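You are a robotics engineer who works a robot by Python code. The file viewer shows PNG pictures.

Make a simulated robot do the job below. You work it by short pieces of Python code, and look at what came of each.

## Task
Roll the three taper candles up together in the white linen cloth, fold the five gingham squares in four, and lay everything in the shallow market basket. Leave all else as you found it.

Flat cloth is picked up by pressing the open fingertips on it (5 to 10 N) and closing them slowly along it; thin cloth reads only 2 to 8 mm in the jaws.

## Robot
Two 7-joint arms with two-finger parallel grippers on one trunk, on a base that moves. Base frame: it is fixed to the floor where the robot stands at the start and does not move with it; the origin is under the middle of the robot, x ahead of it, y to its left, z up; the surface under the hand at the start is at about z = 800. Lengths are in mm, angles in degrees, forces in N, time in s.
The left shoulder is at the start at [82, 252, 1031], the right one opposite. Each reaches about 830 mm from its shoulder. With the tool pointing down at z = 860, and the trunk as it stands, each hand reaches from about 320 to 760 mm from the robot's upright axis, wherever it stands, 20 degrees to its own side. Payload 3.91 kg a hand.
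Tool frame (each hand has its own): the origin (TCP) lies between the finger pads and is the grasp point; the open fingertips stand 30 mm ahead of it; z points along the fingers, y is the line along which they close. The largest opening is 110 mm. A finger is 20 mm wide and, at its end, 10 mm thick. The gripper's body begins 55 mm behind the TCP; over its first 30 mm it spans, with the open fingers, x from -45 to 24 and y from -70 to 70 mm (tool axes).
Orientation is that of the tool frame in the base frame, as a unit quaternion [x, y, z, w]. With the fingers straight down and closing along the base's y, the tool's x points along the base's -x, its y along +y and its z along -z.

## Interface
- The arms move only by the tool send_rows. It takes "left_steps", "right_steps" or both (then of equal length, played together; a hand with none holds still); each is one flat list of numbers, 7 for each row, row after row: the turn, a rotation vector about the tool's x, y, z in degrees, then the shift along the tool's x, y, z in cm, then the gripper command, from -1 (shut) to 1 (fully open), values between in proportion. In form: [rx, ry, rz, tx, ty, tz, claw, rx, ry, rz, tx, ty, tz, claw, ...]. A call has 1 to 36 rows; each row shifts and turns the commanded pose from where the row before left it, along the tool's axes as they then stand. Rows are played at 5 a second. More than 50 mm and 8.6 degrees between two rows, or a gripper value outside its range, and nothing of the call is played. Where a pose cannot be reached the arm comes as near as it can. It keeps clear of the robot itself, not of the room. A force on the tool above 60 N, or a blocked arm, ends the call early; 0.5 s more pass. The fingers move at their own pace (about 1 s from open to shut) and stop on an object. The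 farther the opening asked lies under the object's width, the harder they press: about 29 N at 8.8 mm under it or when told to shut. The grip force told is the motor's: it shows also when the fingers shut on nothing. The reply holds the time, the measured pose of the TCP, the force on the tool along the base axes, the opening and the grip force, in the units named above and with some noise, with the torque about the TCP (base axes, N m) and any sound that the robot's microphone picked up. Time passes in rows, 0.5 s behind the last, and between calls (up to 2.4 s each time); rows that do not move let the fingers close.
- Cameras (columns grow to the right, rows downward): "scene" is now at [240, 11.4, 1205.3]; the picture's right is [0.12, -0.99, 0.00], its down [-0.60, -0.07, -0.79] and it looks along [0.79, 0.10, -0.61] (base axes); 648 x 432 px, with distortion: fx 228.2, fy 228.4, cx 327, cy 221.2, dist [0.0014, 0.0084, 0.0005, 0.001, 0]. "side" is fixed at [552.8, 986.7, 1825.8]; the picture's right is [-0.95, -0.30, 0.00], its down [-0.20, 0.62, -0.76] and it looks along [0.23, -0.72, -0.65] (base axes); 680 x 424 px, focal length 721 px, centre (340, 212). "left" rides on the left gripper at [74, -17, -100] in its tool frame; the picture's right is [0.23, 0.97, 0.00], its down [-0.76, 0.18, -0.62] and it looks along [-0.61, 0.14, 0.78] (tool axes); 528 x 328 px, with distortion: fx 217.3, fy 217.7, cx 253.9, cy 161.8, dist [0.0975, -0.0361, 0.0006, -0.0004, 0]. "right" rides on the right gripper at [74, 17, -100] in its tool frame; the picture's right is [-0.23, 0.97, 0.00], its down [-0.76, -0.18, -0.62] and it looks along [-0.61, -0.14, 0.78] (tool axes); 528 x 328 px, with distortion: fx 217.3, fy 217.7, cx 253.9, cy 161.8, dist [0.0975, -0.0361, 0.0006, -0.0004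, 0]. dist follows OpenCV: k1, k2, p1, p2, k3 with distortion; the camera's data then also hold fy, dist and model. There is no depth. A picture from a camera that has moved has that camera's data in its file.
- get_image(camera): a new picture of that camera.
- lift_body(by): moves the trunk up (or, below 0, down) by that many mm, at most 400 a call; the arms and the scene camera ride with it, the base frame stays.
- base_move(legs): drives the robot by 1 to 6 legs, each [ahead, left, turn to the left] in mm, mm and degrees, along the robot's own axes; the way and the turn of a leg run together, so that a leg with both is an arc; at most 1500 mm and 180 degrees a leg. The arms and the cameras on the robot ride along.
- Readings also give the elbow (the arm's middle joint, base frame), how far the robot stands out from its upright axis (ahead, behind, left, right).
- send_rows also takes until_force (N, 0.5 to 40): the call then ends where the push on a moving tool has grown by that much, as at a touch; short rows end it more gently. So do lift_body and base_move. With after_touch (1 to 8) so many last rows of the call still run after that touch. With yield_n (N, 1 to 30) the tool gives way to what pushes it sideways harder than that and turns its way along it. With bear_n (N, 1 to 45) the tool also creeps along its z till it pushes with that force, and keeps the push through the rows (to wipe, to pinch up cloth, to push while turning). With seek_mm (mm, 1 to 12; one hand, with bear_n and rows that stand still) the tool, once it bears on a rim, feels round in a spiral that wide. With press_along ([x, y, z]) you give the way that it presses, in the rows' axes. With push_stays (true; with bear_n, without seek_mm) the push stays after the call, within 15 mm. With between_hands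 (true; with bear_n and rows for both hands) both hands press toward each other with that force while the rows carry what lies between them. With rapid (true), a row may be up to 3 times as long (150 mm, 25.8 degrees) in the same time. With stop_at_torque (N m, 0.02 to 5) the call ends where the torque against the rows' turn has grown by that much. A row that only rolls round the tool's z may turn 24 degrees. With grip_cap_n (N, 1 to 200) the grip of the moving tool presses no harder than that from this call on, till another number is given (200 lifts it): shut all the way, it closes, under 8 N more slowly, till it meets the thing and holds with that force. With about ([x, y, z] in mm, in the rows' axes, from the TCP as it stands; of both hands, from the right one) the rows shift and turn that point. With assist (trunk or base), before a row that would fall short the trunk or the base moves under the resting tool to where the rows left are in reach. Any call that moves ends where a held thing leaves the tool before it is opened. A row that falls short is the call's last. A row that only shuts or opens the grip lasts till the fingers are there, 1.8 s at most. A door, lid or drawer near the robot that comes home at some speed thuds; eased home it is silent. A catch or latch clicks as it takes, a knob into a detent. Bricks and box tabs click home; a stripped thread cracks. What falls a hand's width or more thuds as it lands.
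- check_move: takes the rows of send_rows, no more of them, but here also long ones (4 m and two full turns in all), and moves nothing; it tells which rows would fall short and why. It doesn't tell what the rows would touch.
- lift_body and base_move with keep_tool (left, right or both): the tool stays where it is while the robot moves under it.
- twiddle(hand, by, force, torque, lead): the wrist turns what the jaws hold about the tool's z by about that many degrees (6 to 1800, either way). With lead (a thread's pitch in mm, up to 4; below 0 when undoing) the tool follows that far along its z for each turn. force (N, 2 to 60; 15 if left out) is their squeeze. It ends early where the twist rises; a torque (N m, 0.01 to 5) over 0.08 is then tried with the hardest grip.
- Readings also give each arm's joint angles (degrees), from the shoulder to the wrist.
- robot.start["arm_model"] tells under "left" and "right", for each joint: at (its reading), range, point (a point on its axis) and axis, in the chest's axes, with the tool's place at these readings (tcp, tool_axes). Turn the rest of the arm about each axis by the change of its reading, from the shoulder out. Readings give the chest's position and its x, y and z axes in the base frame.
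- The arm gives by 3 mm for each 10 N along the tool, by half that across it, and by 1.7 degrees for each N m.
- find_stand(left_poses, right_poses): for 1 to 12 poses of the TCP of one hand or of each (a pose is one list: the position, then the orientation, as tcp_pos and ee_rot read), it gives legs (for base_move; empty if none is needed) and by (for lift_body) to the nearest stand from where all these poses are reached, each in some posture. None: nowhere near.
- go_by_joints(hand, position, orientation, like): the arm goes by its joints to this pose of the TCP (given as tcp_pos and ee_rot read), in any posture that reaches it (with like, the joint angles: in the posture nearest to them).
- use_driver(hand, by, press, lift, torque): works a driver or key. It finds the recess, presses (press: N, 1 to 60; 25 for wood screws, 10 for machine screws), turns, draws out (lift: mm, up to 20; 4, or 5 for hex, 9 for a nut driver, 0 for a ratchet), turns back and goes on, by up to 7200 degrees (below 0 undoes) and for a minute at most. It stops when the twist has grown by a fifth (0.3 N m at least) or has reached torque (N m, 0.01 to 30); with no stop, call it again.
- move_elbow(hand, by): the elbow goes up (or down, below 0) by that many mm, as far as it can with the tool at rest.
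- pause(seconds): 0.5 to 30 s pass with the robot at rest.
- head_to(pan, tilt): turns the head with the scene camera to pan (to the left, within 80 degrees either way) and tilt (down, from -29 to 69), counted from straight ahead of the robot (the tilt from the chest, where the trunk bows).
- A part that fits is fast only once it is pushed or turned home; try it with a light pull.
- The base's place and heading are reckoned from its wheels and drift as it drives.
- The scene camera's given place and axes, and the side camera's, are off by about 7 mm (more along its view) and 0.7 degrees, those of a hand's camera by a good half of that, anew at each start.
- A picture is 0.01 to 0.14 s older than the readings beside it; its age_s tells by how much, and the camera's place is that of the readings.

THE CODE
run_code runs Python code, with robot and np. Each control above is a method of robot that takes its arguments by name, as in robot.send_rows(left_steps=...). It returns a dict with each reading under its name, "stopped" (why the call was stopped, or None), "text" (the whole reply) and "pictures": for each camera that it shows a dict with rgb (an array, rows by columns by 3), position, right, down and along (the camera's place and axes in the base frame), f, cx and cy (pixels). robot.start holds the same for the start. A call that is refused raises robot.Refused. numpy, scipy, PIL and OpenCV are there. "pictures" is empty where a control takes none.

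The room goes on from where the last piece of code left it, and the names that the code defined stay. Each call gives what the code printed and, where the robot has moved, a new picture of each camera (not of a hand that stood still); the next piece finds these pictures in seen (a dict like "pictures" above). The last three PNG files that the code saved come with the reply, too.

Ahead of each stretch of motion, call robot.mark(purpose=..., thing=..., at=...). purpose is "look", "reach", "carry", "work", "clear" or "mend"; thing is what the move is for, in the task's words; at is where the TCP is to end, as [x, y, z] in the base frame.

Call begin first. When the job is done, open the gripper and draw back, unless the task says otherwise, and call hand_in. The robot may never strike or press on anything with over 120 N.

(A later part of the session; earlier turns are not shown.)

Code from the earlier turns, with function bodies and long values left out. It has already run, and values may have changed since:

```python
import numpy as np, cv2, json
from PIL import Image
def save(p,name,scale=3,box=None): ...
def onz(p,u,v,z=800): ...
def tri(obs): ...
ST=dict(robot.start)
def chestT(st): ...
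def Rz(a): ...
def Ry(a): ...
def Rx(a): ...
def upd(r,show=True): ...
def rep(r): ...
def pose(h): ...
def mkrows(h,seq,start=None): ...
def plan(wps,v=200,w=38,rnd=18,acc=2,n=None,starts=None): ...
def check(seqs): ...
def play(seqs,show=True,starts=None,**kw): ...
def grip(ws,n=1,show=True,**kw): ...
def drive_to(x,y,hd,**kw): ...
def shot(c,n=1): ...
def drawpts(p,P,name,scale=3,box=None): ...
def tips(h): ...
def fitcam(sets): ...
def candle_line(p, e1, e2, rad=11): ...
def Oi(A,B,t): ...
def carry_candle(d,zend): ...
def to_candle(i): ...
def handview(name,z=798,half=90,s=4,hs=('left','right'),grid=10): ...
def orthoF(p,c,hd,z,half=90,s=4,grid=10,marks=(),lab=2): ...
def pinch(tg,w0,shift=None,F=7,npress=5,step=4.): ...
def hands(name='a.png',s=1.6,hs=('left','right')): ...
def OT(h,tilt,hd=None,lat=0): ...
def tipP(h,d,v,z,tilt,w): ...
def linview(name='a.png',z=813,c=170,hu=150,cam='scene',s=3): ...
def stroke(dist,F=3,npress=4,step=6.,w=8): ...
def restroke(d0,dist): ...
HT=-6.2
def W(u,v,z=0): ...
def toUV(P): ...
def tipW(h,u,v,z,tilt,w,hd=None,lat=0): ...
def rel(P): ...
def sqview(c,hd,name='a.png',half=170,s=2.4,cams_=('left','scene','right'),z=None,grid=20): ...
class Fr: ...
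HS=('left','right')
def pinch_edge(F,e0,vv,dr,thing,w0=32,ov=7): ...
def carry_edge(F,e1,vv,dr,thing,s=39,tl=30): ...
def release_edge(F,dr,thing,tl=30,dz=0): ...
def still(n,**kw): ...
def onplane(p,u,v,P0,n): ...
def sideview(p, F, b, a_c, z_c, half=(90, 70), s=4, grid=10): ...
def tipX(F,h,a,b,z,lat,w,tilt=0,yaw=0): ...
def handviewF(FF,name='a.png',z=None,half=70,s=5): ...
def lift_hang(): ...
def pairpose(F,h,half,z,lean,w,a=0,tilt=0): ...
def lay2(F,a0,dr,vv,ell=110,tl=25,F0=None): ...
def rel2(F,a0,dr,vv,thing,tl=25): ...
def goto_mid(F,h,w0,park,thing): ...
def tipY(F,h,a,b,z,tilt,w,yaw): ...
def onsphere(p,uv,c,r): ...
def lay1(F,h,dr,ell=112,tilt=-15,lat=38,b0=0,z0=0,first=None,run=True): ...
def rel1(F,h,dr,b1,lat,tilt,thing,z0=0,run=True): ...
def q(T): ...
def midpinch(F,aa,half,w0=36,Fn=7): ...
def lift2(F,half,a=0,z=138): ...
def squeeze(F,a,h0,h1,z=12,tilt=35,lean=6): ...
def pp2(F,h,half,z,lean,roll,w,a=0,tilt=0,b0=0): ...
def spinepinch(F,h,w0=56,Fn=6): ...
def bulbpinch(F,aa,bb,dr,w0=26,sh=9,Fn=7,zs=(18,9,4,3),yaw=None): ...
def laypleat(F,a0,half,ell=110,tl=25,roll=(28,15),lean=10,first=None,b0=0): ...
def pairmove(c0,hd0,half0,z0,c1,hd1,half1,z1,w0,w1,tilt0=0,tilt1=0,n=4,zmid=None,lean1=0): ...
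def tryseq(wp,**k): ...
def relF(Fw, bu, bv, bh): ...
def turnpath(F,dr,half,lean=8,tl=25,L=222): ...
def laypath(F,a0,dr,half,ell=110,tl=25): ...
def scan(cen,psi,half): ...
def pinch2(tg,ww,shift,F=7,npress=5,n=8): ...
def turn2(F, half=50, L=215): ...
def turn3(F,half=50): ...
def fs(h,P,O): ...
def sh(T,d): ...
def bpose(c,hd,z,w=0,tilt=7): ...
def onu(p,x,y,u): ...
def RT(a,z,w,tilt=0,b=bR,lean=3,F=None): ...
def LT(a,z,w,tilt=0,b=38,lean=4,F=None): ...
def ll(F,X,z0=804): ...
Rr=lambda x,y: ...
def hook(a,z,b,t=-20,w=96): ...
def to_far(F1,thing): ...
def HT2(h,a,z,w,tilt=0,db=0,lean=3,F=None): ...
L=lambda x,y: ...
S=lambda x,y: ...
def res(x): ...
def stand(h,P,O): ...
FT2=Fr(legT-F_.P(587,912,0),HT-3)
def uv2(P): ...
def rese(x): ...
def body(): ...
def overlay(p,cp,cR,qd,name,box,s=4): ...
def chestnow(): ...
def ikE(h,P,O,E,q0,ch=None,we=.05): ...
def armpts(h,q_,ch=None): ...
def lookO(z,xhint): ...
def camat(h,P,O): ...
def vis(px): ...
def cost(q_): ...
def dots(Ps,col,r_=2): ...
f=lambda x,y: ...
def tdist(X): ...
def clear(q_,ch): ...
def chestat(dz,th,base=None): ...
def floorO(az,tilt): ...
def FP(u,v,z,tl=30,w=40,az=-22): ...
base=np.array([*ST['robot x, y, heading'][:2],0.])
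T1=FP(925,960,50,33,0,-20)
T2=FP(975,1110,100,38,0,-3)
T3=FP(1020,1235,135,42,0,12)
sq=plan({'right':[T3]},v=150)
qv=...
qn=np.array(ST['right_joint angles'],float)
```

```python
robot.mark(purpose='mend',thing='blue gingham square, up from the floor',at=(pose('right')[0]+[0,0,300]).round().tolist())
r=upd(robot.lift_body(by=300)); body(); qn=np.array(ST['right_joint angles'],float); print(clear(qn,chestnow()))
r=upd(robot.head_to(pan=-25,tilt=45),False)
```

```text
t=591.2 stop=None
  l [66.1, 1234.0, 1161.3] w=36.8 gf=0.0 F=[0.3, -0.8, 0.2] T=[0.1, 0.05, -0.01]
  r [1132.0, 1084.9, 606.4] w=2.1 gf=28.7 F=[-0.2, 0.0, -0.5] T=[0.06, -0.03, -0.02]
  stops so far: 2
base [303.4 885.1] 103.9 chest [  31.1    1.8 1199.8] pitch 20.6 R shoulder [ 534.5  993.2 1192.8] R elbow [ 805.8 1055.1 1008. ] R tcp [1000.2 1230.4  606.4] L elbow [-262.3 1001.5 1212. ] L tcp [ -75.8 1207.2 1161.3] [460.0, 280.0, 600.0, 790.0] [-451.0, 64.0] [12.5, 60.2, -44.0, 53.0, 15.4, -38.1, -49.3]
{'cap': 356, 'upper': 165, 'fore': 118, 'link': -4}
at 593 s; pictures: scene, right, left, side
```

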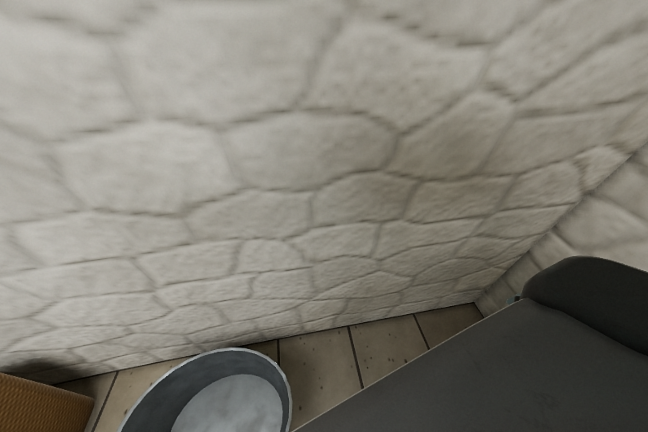

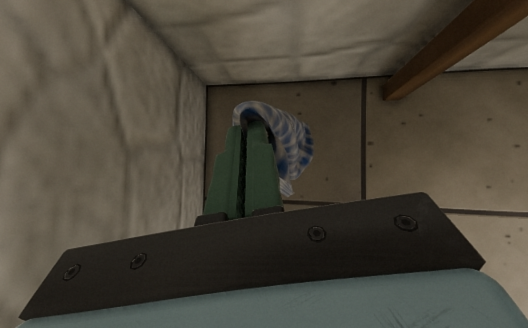

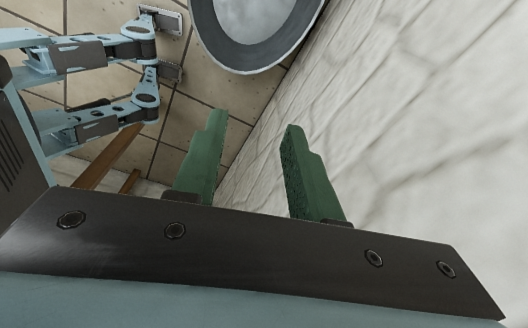

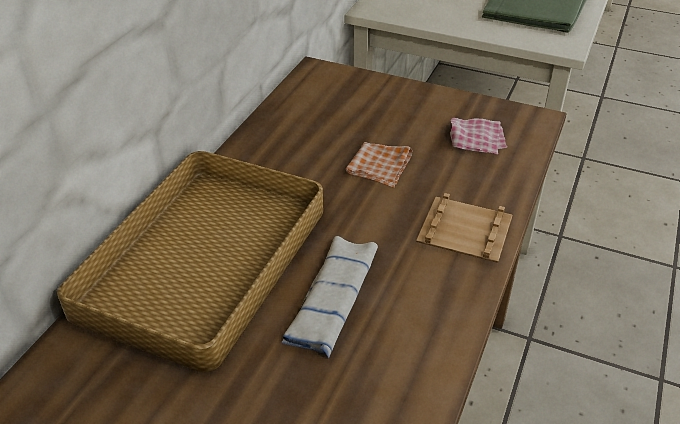

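```python
x,y,hd=ST['robot x, y, heading']; FR=Fr(np.array([x,y,0]),hd)
def RP(h,a,b,z,tilt,lat,w,F=None,yaw=0):
    F=F or FR; O=OT(h,tilt,F.hd+yaw,lat); return (F.P(a,b,z)-O[:,2]*30,O,w)
P,O=pose('right'); print(ll(FR,P+O[:,2]*30,0))
wp=[RP('right',300,-640,790,12,-32,0),RP('right',400,-430,1020,15,-8,0),RP('right',430,-150,1150,15,25,0)]
print([ll(FT2,T[0],0) for T in wp])
sq=plan({'right':wp},v=210,w=35); print(len(sq['right']),check(sq))
qv=np.array(ST['right_joint angles'],float)
for T in sq['right'][::3]:
    qv,e=ikE('right',T[0],T[1],np.zeros(3),qv,we=0); print(round(e),clear(qv,chestnow()),armpts('right',qv)[1:],qv.round())
```

```text
[ 167.1 -779.6  584.3]
[array([ 838.4, 1321.1,  814.9]), array([ 622.5, 1368.2, 1048.7]), array([ 359.7, 1334.7, 1176.3])]
23 every row is in reach
0 {'cap': 352, 'upper': 180, 'fore': 127, 'link': -7} [[817.0, 1054.0, 1025.0], [867.0, 1208.0, 762.0], [1009.0, 1241.0, 598.0]] [ 10.  64. -43.  60.  16. -41. -47.]
0 {'cap': 343, 'upper': 278, 'fore': 198, 'link': -11} [[851.0, 1075.0, 1123.0], [812.0, 1234.0, 861.0], [937.0, 1282.0, 687.0]] [  6.  82. -43.  90.  23. -50. -36.]
0 {'cap': 350, 'upper': 332, 'fore': 270, 'link': -7} [[852.0, 1097.0, 1203.0], [756.0, 1261.0, 960.0], [862.0, 1324.0, 778.0]] [  9.  96. -41. 110.  31. -54. -30.]
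0 {'cap': 351, 'upper': 345, 'fore': 344, 'link': -1} [[841.0, 1101.0, 1270.0], [701.0, 1280.0, 1061.0], [777.0, 1346.0, 866.0]] [ 16. 107. -35. 123.  49. -55. -34.]
0 {'cap': 344, 'upper': 351, 'fore': 418, 'link': 4} [[833.0, 1097.0, 1300.0], [648.0, 1299.0, 1160.0], [690.0, 1364.0, 954.0]] [ 20. 111. -19. 130.  72. -62. -42.]
0 {'cap': 355, 'upper': 360, 'fore': 483, 'link': -4} [[806.0, 1115.0, 1344.0], [592.0, 1313.0, 1245.0], [595.0, 1373.0, 1033.0]] [ 12. 118.   5. 129.  95. -61. -44.]
0 {'cap': 339, 'upper': 368, 'fore': 527, 'link': -13} [[769.0, 1140.0, 1379.0], [526.0, 1311.0, 1297.0], [478.0, 1357.0, 1087.0]] [  3. 126.  24. 128. 114. -55. -43.]
0 {'cap': 325, 'upper': 374, 'fore': 562, 'link': -22} [[725.0, 1170.0, 1403.0], [459.0, 1311.0, 1337.0], [363.0, 1341.0, 1142.0]] [ -5. 134.  40. 123. 130. -47. -42.]
at 593 s; pictures: scene, side
```

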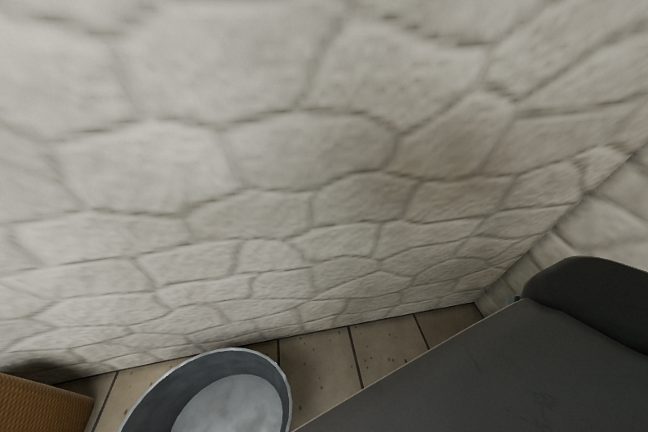

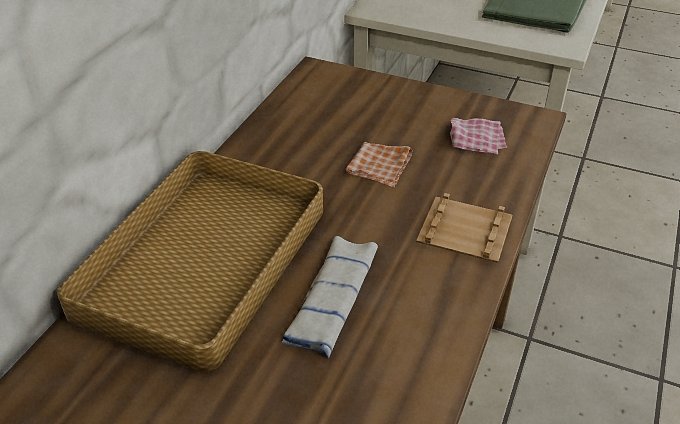

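```python
wp=[RP('right',250,-660,790,14,-30,0),RP('right',350,-440,1010,24,0,0),RP('right',420,-130,1150,32,35,0)]
print([ll(FT2,T[0],0) for T in wp])
sq=plan({'right':wp},v=210,w=35); c=check(sq); print(len(sq['right']),c)
robot.mark(purpose='mend',thing='blue gingham square, back over the table',at=wp[-1][0].round().tolist())
if 'every row' in c:
    r=play(sq); body()
```

```text
[array([ 871. , 1276.6,  815.2]), array([ 649.4, 1318.7, 1037.4]), array([ 348.5, 1315.5, 1170.8])]
23 every row is in reach
t=598.5 stop=None
  l [66.0, 1233.7, 1162.7] w=36.8 gf=0.1 F=[0.4, -0.9, 0.1] T=[0.13, 0.07, -0.01]
  r [503.1, 1271.8, 1173.1] w=2.1 gf=28.7 F=[-0.2, -0.1, -0.2] T=[-0.05, 0.0, -0.02]
  right joints allow a turn about the tool's z of: [250.0, -140.0]
  stops so far: 2
base [303.4 885.1] 103.9 chest [  30.9    1.9 1200.7] pitch 20.4 R shoulder [ 534.4  992.9 1193.7] R elbow [ 733.  1135.4 1421.9] R tcp [ 349.5 1314.4 1173.1] L elbow [-262.4 1001.6 1214. ] L tcp [ -75.8 1206.9 1162.7] [460.0, 280.0, 600.0, 560.0] [-451.0, 64.0] [4.8, 134.7, 27.8, 136.2, 121.1, -18.2, -41.4]
at 599 s; pictures: scene, right, side
```

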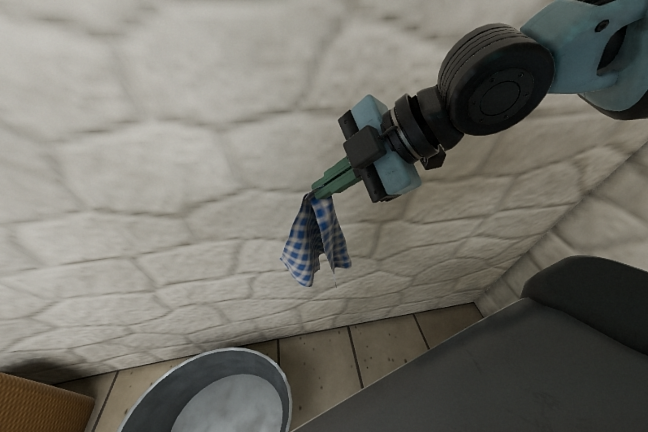

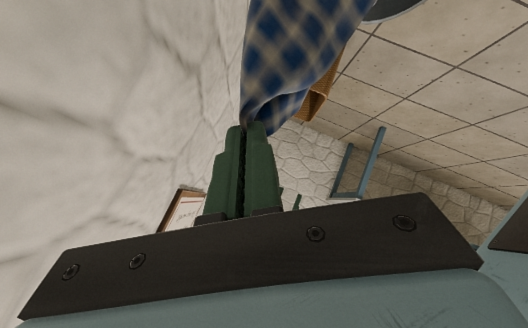

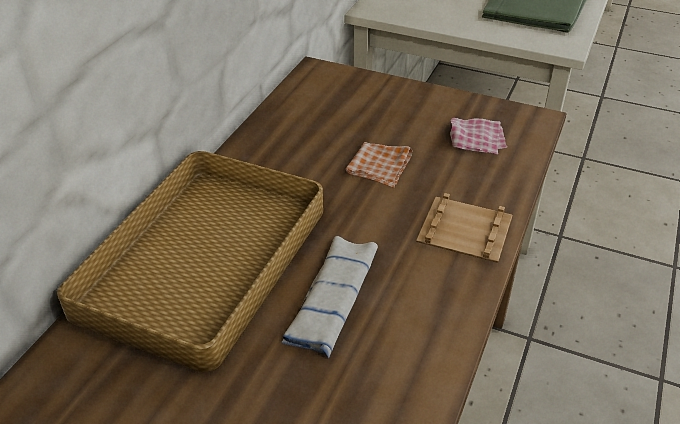

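```python
def leg(x0,y0,h0,x,y,hd):
    th=hd-h0; d=Rz(-(h0+th/2))[:2,:2]@np.array([x-x0,y-y0])
    if abs(th)>1e-3: d=d*np.radians(th/2)/np.sin(np.radians(th/2))
    return [float(d[0]),float(d[1]),float(th)]
L1=leg(303.4,885.1,103.9,280,735,92); L2=leg(280,735,92,335,640,2)
print(L1,L2)
robot.mark(purpose='mend',thing='blue gingham square, back over the table',at=FT2.P(760,510,1173).round().tolist())
r=upd(robot.base_move(legs=[L1,L2])); body()
r=upd(robot.head_to(pan=0,tilt=57),False)
```

```text
[-145.68268717147583, 44.01433564786096, -11.900000000000006] [-35.50828889432811, -116.64155798401265, -90.0]
t=604.0 stop=None
  l [801.4, 862.8, 1162.3] w=36.8 gf=0.1 F=[-0.9, -0.3, -0.3] T=[0.04, -0.13, -0.02]
  r [766.1, 425.1, 1172.7] w=2.1 gf=28.9 F=[0.3, 0.4, -0.3] T=[-0.02, 0.06, 0.01]
  stops so far: 2
base [332.8 642.3] 4.5 chest [  27.2   -2.8 1200.6] pitch 20.5 R shoulder [ 397.6  391.8 1193.6] R elbow [ 504.1  172.7 1422.1] R tcp [ 744.5  520.6 1172.7] L elbow [ 538. 1176. 1214.] L tcp [ 709.4  958.3 1162.3] [460.0, 280.0, 600.0, 550.0] [-451.0, 63.0] [4.9, 134.7, 27.7, 136.3, 121.0, -18.2, -41.4]
at 605 s; pictures: scene, right, left, side
```

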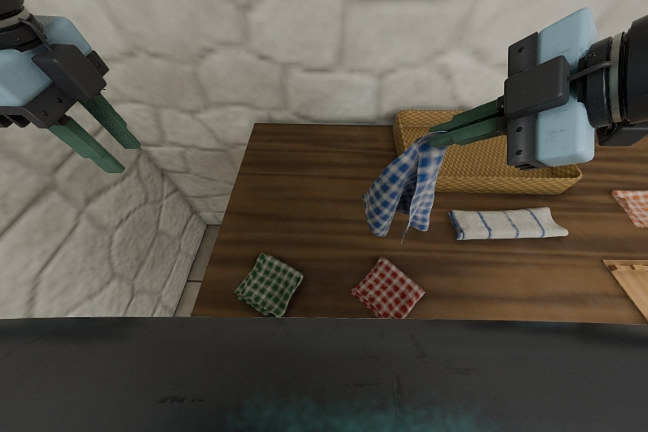

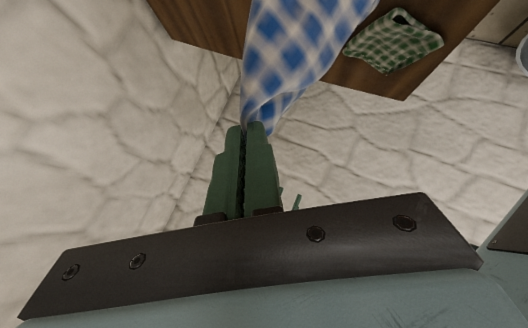

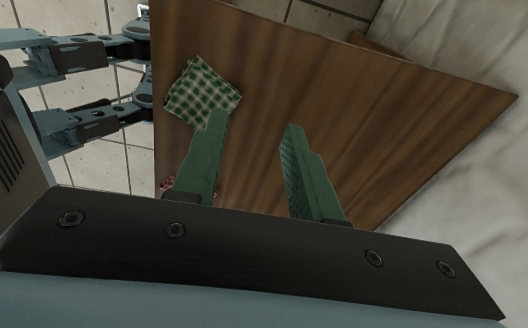

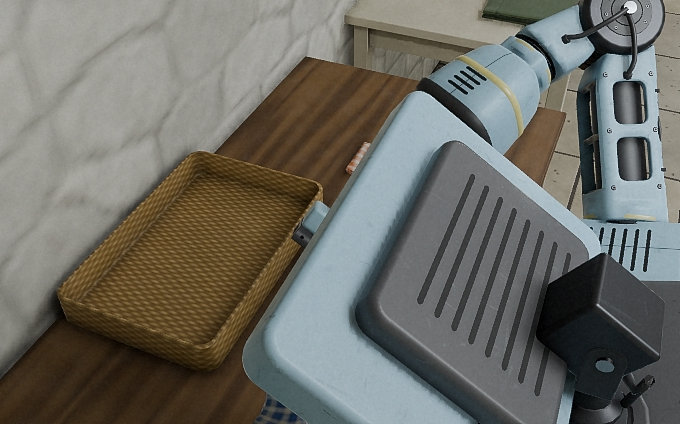

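```python
s=shot('scene',3); l=shot('left',3)
for nm,p,pts in [('scene',s,[(254,123),(393,126),(191,316),(222,222)]),('left',l,[(518,96),(225,1),(151,2),(155,190),(372,232)])]:
    print(nm,[(toUV(onz(p,*x,802)).round().tolist(),uv2(onz(p,*x,802)).tolist()) for x in pts])
print(toUV(ST['robot x, y, heading']),ST['robot x, y, heading'])
Image.fromarray(np.hstack([orthoF(p,W(900,600),HT,802,(420,420),1.0,50,lab=2) for p in (s,l)])).save('a.png')
save(s,'s.png',6,(340,110,470,260))
```

```text
scene [([1265.0, 968.0], [1269.0, 1011.1]), ([1261.0, 423.0], [1293.5, 466.8]), ([552.0, 965.0], [557.2, 970.8]), ([804.0, 965.0], [808.5, 984.4])]
left [([1258.0, 962.0], [1262.4, 1005.2]), ([647.0, 975.0], [651.0, 985.5]), ([531.0, 941.0], [537.3, 946.3]), ([523.0, 485.0], [553.3, 489.9]), ([1255.0, 457.0], [1285.3, 500.6])]
[310.88422417 648.46820983] [379.1, 611.1, -4.7]
at 606 s; pictures: a.png, s.png
```

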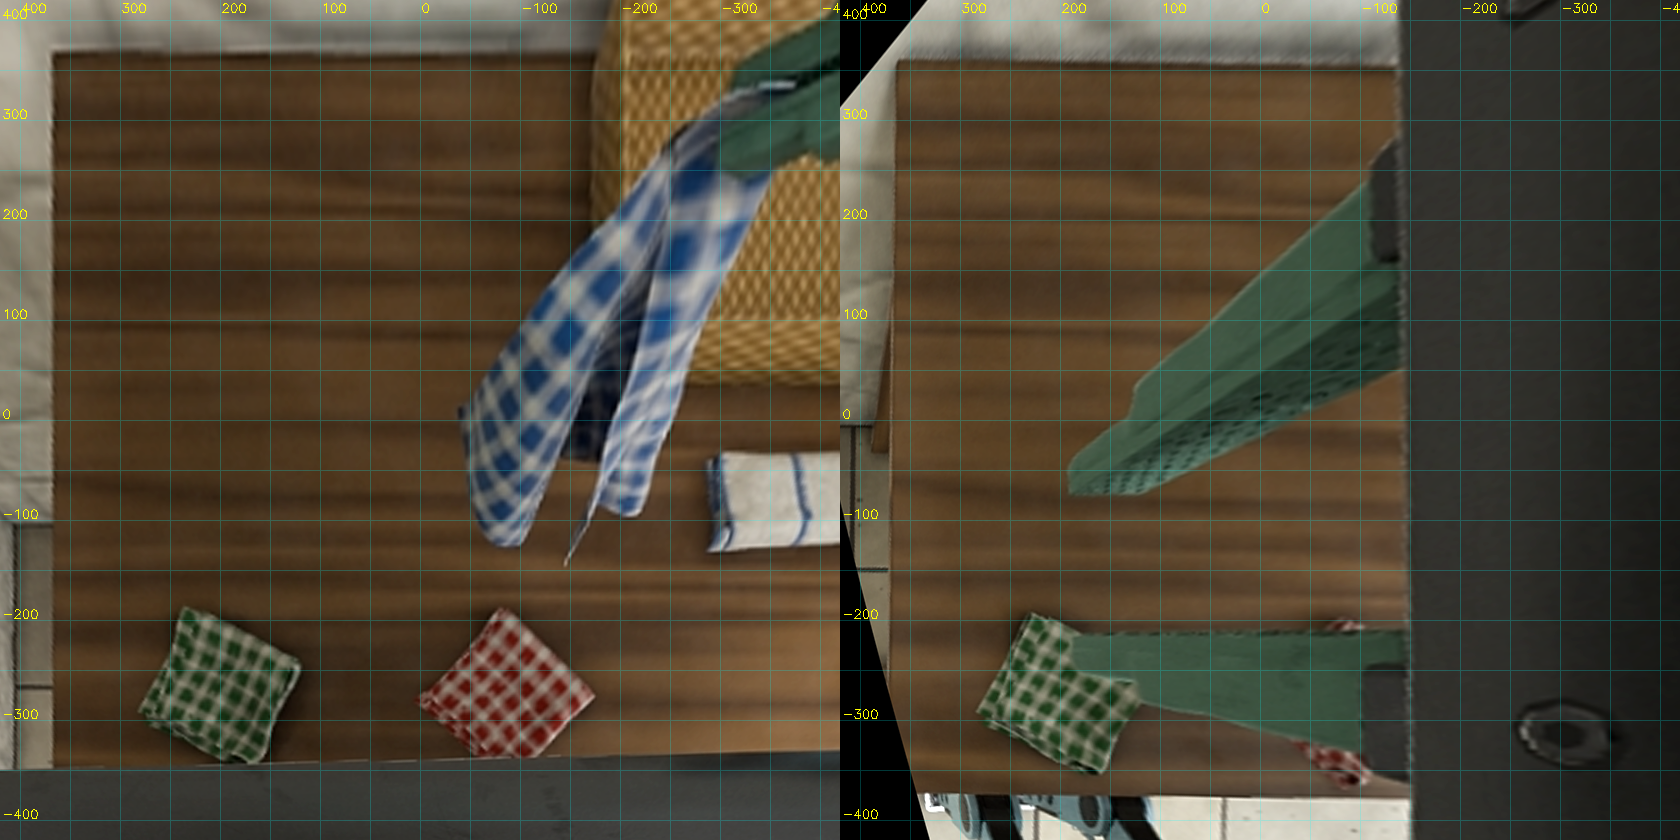

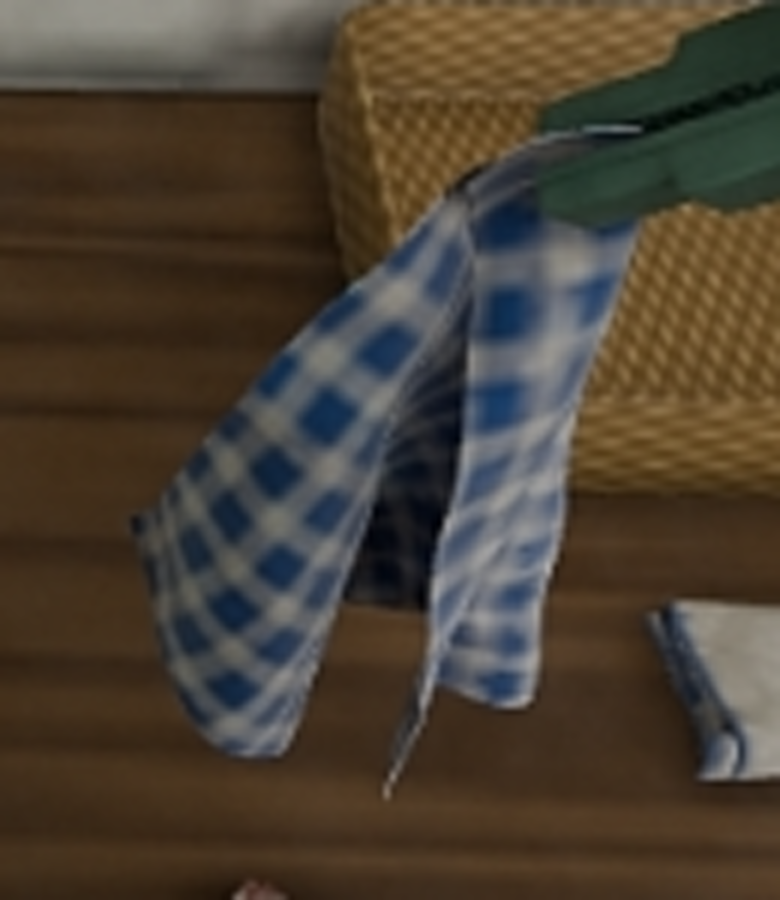

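```python
B=W(388,620)
robot.mark(purpose='mend',thing='blue gingham square, over the free part of the table',at=(pose('right')[0]+W(77,-28)).round().tolist())
r=drive_to(B[0],B[1],HT-0.5)
x,y,hd=ST['robot x, y, heading']; FR=Fr(np.array([x,y,0]),hd); print(toUV([x,y]))
for h in HS:
    P,O=pose(h); print(h,ll(FR,P+O[:,2]*30,0),(Rz(-hd)@O).round(2).T.tolist())
TL=RP('left',400,90,1010,20,-55,40)
sq=plan({'left':[TL]},v=200); print(check(sq))
```

```text
t=607.6 stop=None
  l [882.2, 814.4, 1162.8] w=36.8 gf=0.0 F=[-1.0, -0.4, -0.1] T=[0.05, -0.13, 0.0]
  r [833.4, 378.2, 1173.5] w=2.1 gf=28.7 F=[0.0, 0.4, -0.5] T=[0.0, 0.02, 0.0]
  stops so far: 2
[451.2, 573.2, -6.4] [460.0, 280.0, 600.0, 550.0]
[386.65568425 618.57664184]
left [ 401.6  287.5 1132.8] [[0.0, 1.0, -0.01], [1.0, -0.0, 0.0], [0.0, -0.01, -1.0]]
right [ 414.7 -133.9 1152.8] [[0.3, -0.82, -0.49], [-0.85, 0.0, -0.53], [0.44, 0.58, -0.69]]
every row is in reach
at 608 s; pictures: scene, right, left, side
```

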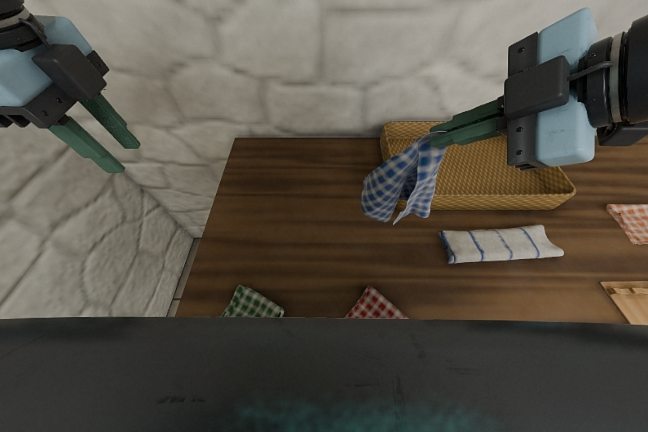

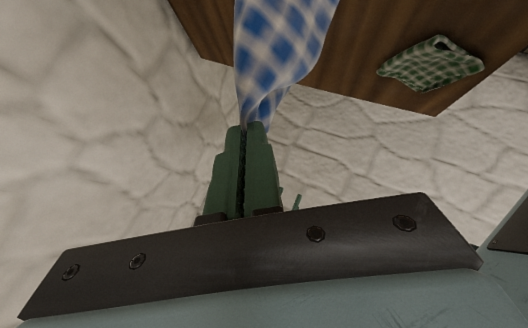

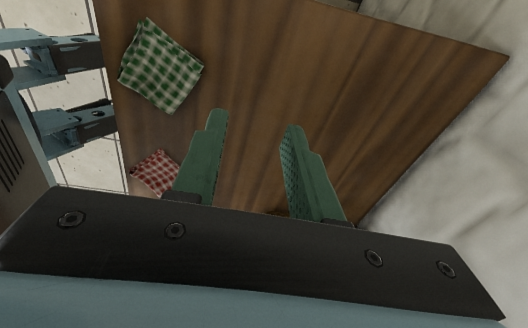

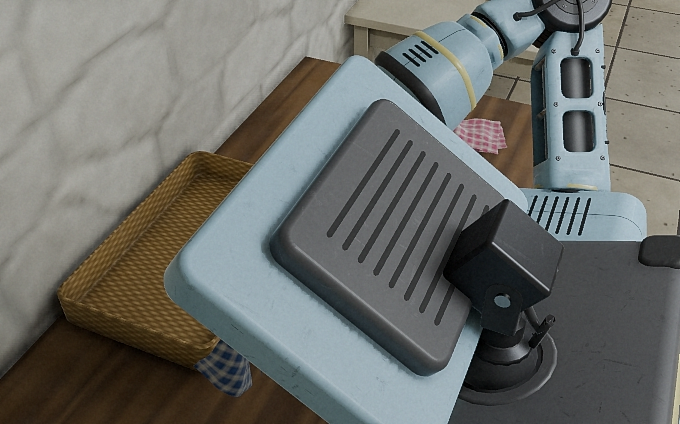

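```python
TL=RP('left',400,70,1020,18,-58,36)
robot.mark(purpose='reach',thing='blue gingham square (second corner)',at=TL[0].round().tolist())
sq=plan({'left':[TL]},v=200); r=play(sq)
l=shot('left',3); s=shot('scene',3); rr=shot('right',2); sd=shot('side',2)
save(l,'l.png',3); save(s,'s.png',6,(340,110,470,260))
```

```text
t=610.2 stop=None
  l [854.8, 623.4, 1035.5] w=36.8 gf=0.0 F=[-0.5, 1.3, -0.2] T=[-0.11, -0.01, 0.03]
  r [834.4, 377.8, 1173.3] w=2.1 gf=28.9 F=[0.4, 0.2, -0.1] T=[-0.02, 0.08, 0.04]
  left joints allow a turn about the tool's z of: [130.0, -210.0]
  stops so far: 2
at 611 s; pictures: scene, left, side, l.png, s.png
```

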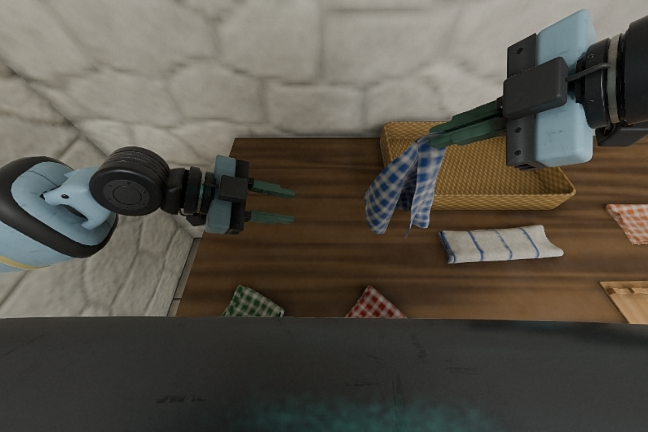

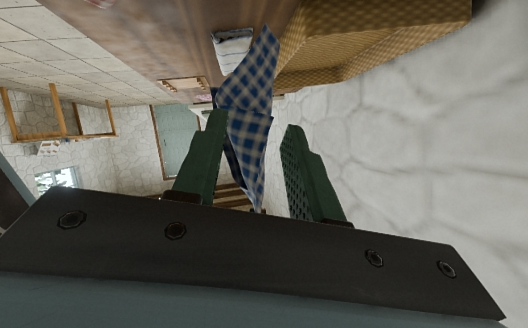

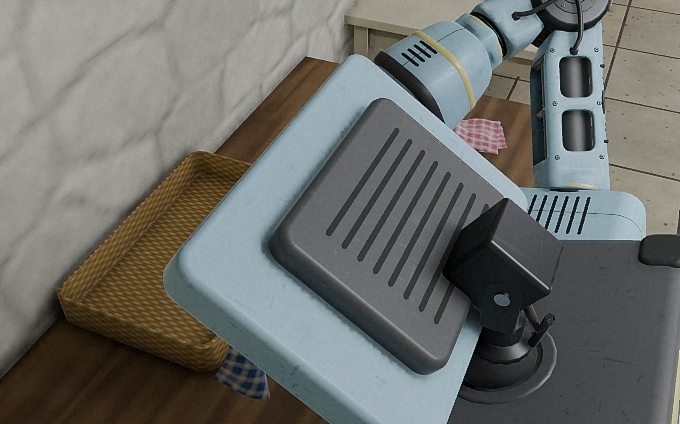

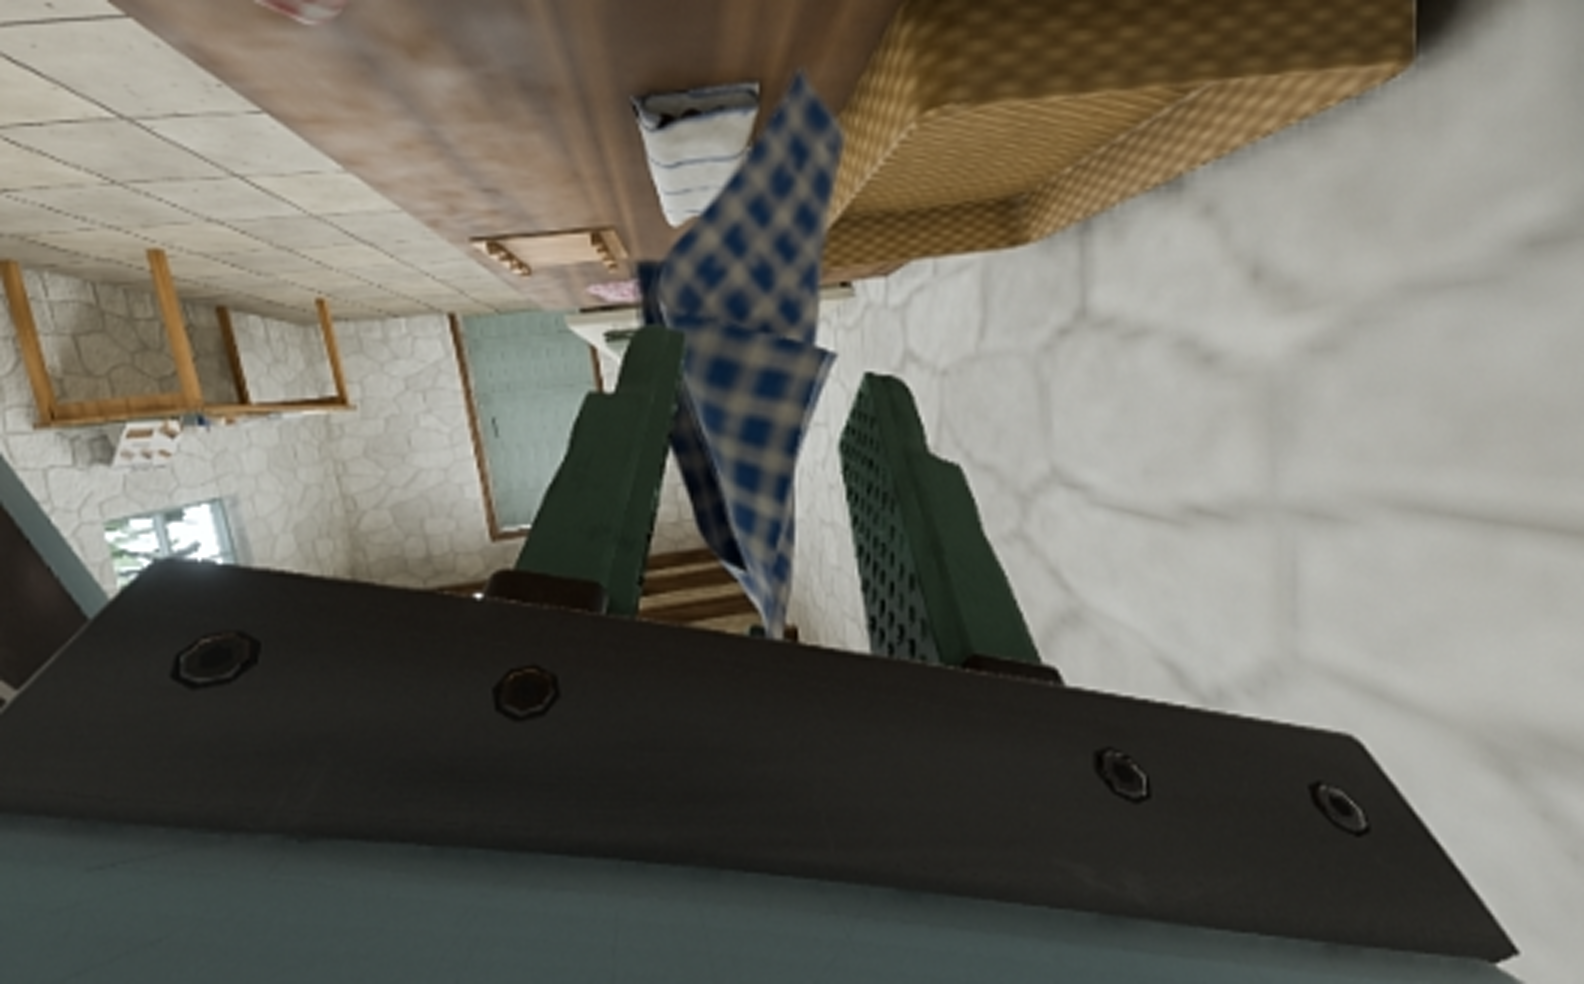

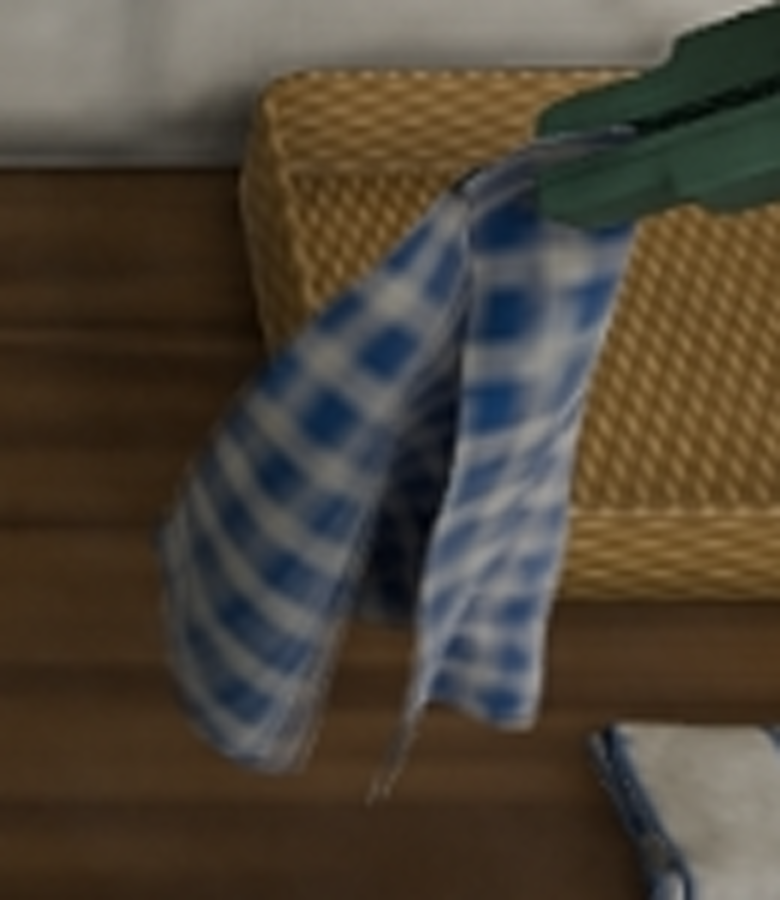

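```python
l=shot('left',1); s=shot('scene',1); rr=shot('right',2)
a=cv2.resize(l['rgb'][0:230,190:310],None,fx=4,fy=4,interpolation=cv2.INTER_CUBIC)
b=cv2.resize(s['rgb'][110:263,340:470],None,fx=6,fy=6,interpolation=cv2.INTER_CUBIC)
c=cv2.resize(rr['rgb'][0:230,210:360],None,fx=4,fy=4,interpolation=cv2.INTER_CUBIC)
Image.fromarray(np.hstack([a[:918],b[:918],c[:918]])).save('a.png')
X,e=tri([(l,835/3,352/3),(s,340+160/6,110+530/6)]); print(ll(FR,X,0),e)
P,O=pose('right'); print(ll(FR,P+O[:,2]*30,0), np.linalg.norm(X-P-O[:,2]*30))
```

```text
[ 444.3  -73.  1002.4] [8.50418518427996, 8.504185184279674]
[ 415.7 -134.2 1152.6] 164.6600160105464
at 612 s; pictures: a.png
```

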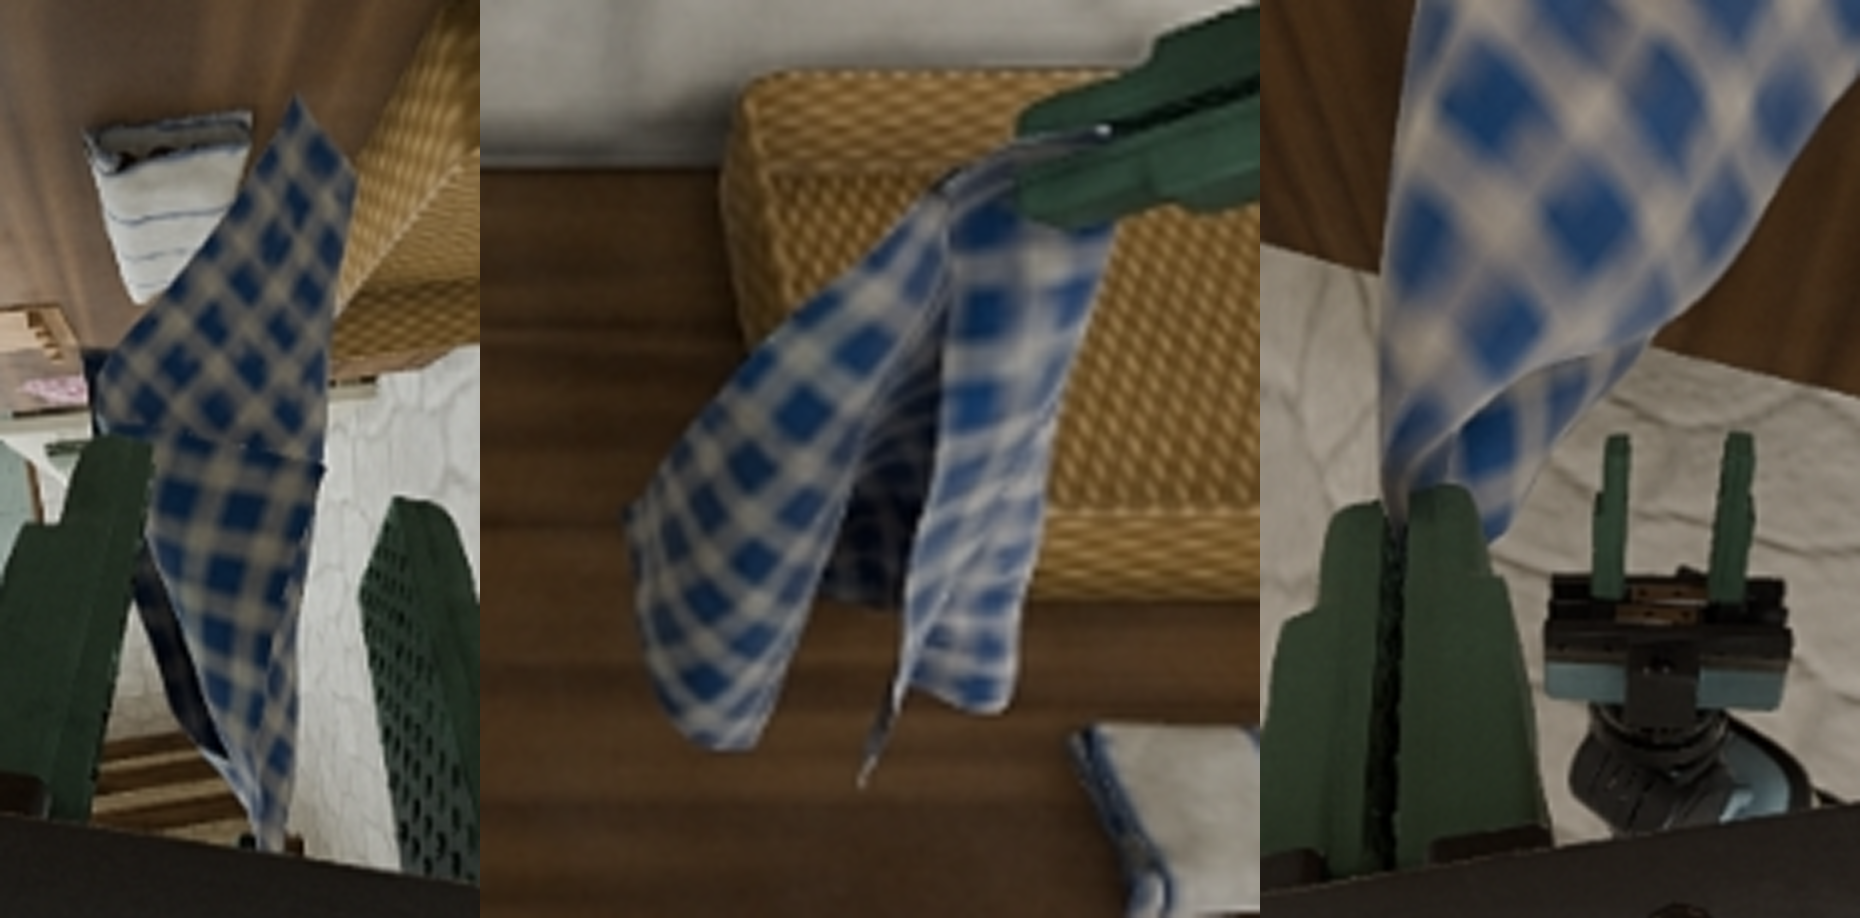

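```python
P,O=pose('right'); tipR=P+O[:,2]*30
def yawed(dy,tip,O=O): O2=Rz(dy)@O; return (tip-O2[:,2]*30,O2,0)
TR=yawed(55,FR.P(440,-110,1160))
sq=plan({'right':[TR]},v=100,w=25); c=check(sq); print(len(sq['right']),c)
qv=np.array(ST['right_joint angles'],float)
qv,e=ikE('right',TR[0],TR[1],np.zeros(3),qv,we=0); print(qv.round(),e)
```

```text
13 every row is in reach
[ -35.  135.   62.  100.  157.  -65. -120.] 0.0003969769363708249
at 612 s; pictures: scene, side
```

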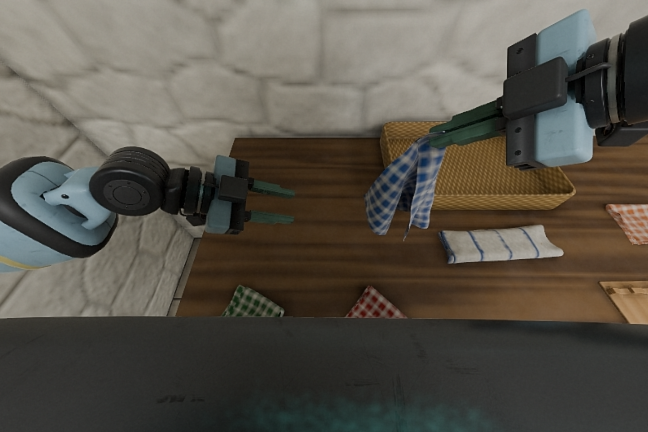

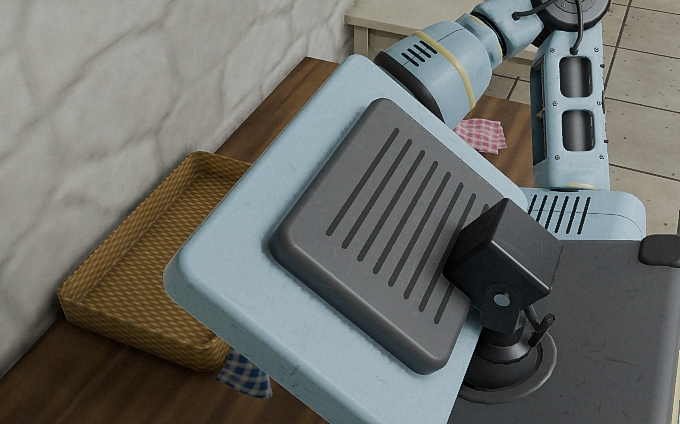

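```python
robot.mark(purpose='mend',thing='blue gingham square (corner toward the left hand)',at=TR[0].round().tolist())
r=play(sq); r=upd(robot.pause(seconds=1.5),False)
l=shot('left',1); s=shot('scene',1); rr=shot('right',1)
a=cv2.resize(l['rgb'][0:230,170:320],None,fx=4,fy=4,interpolation=cv2.INTER_CUBIC)
b=cv2.resize(s['rgb'][110:263,320:450],None,fx=6,fy=6,interpolation=cv2.INTER_CUBIC)
c=cv2.resize(rr['rgb'][0:230,210:360],None,fx=4,fy=4,interpolation=cv2.INTER_CUBIC)
Image.fromarray(np.hstack([a[:918],b[:918],c[:918]])).save('a.png')
print(ST['left_joint angles'],ST['right_joint angles'])
```

```text
t=615.2 stop=None
  l [855.1, 623.8, 1035.2] w=36.8 gf=0.1 F=[-0.8, 1.6, -0.7] T=[-0.19, -0.04, 0.06]
  r [880.6, 394.1, 1180.1] w=2.1 gf=28.6 F=[0.7, 0.3, 0.0] T=[-0.02, 0.11, 0.05]
  right joints allow a turn about the tool's z of: [290.0, -70.0]
  stops so far: 2
[76.0, 59.6, -62.9, 131.2, 91.2, -40.2, -39.8] [-42.4, 132.8, 73.7, 100.0, 149.8, -68.0, -113.4]
at 617 s; pictures: scene, right, side, a.png
```

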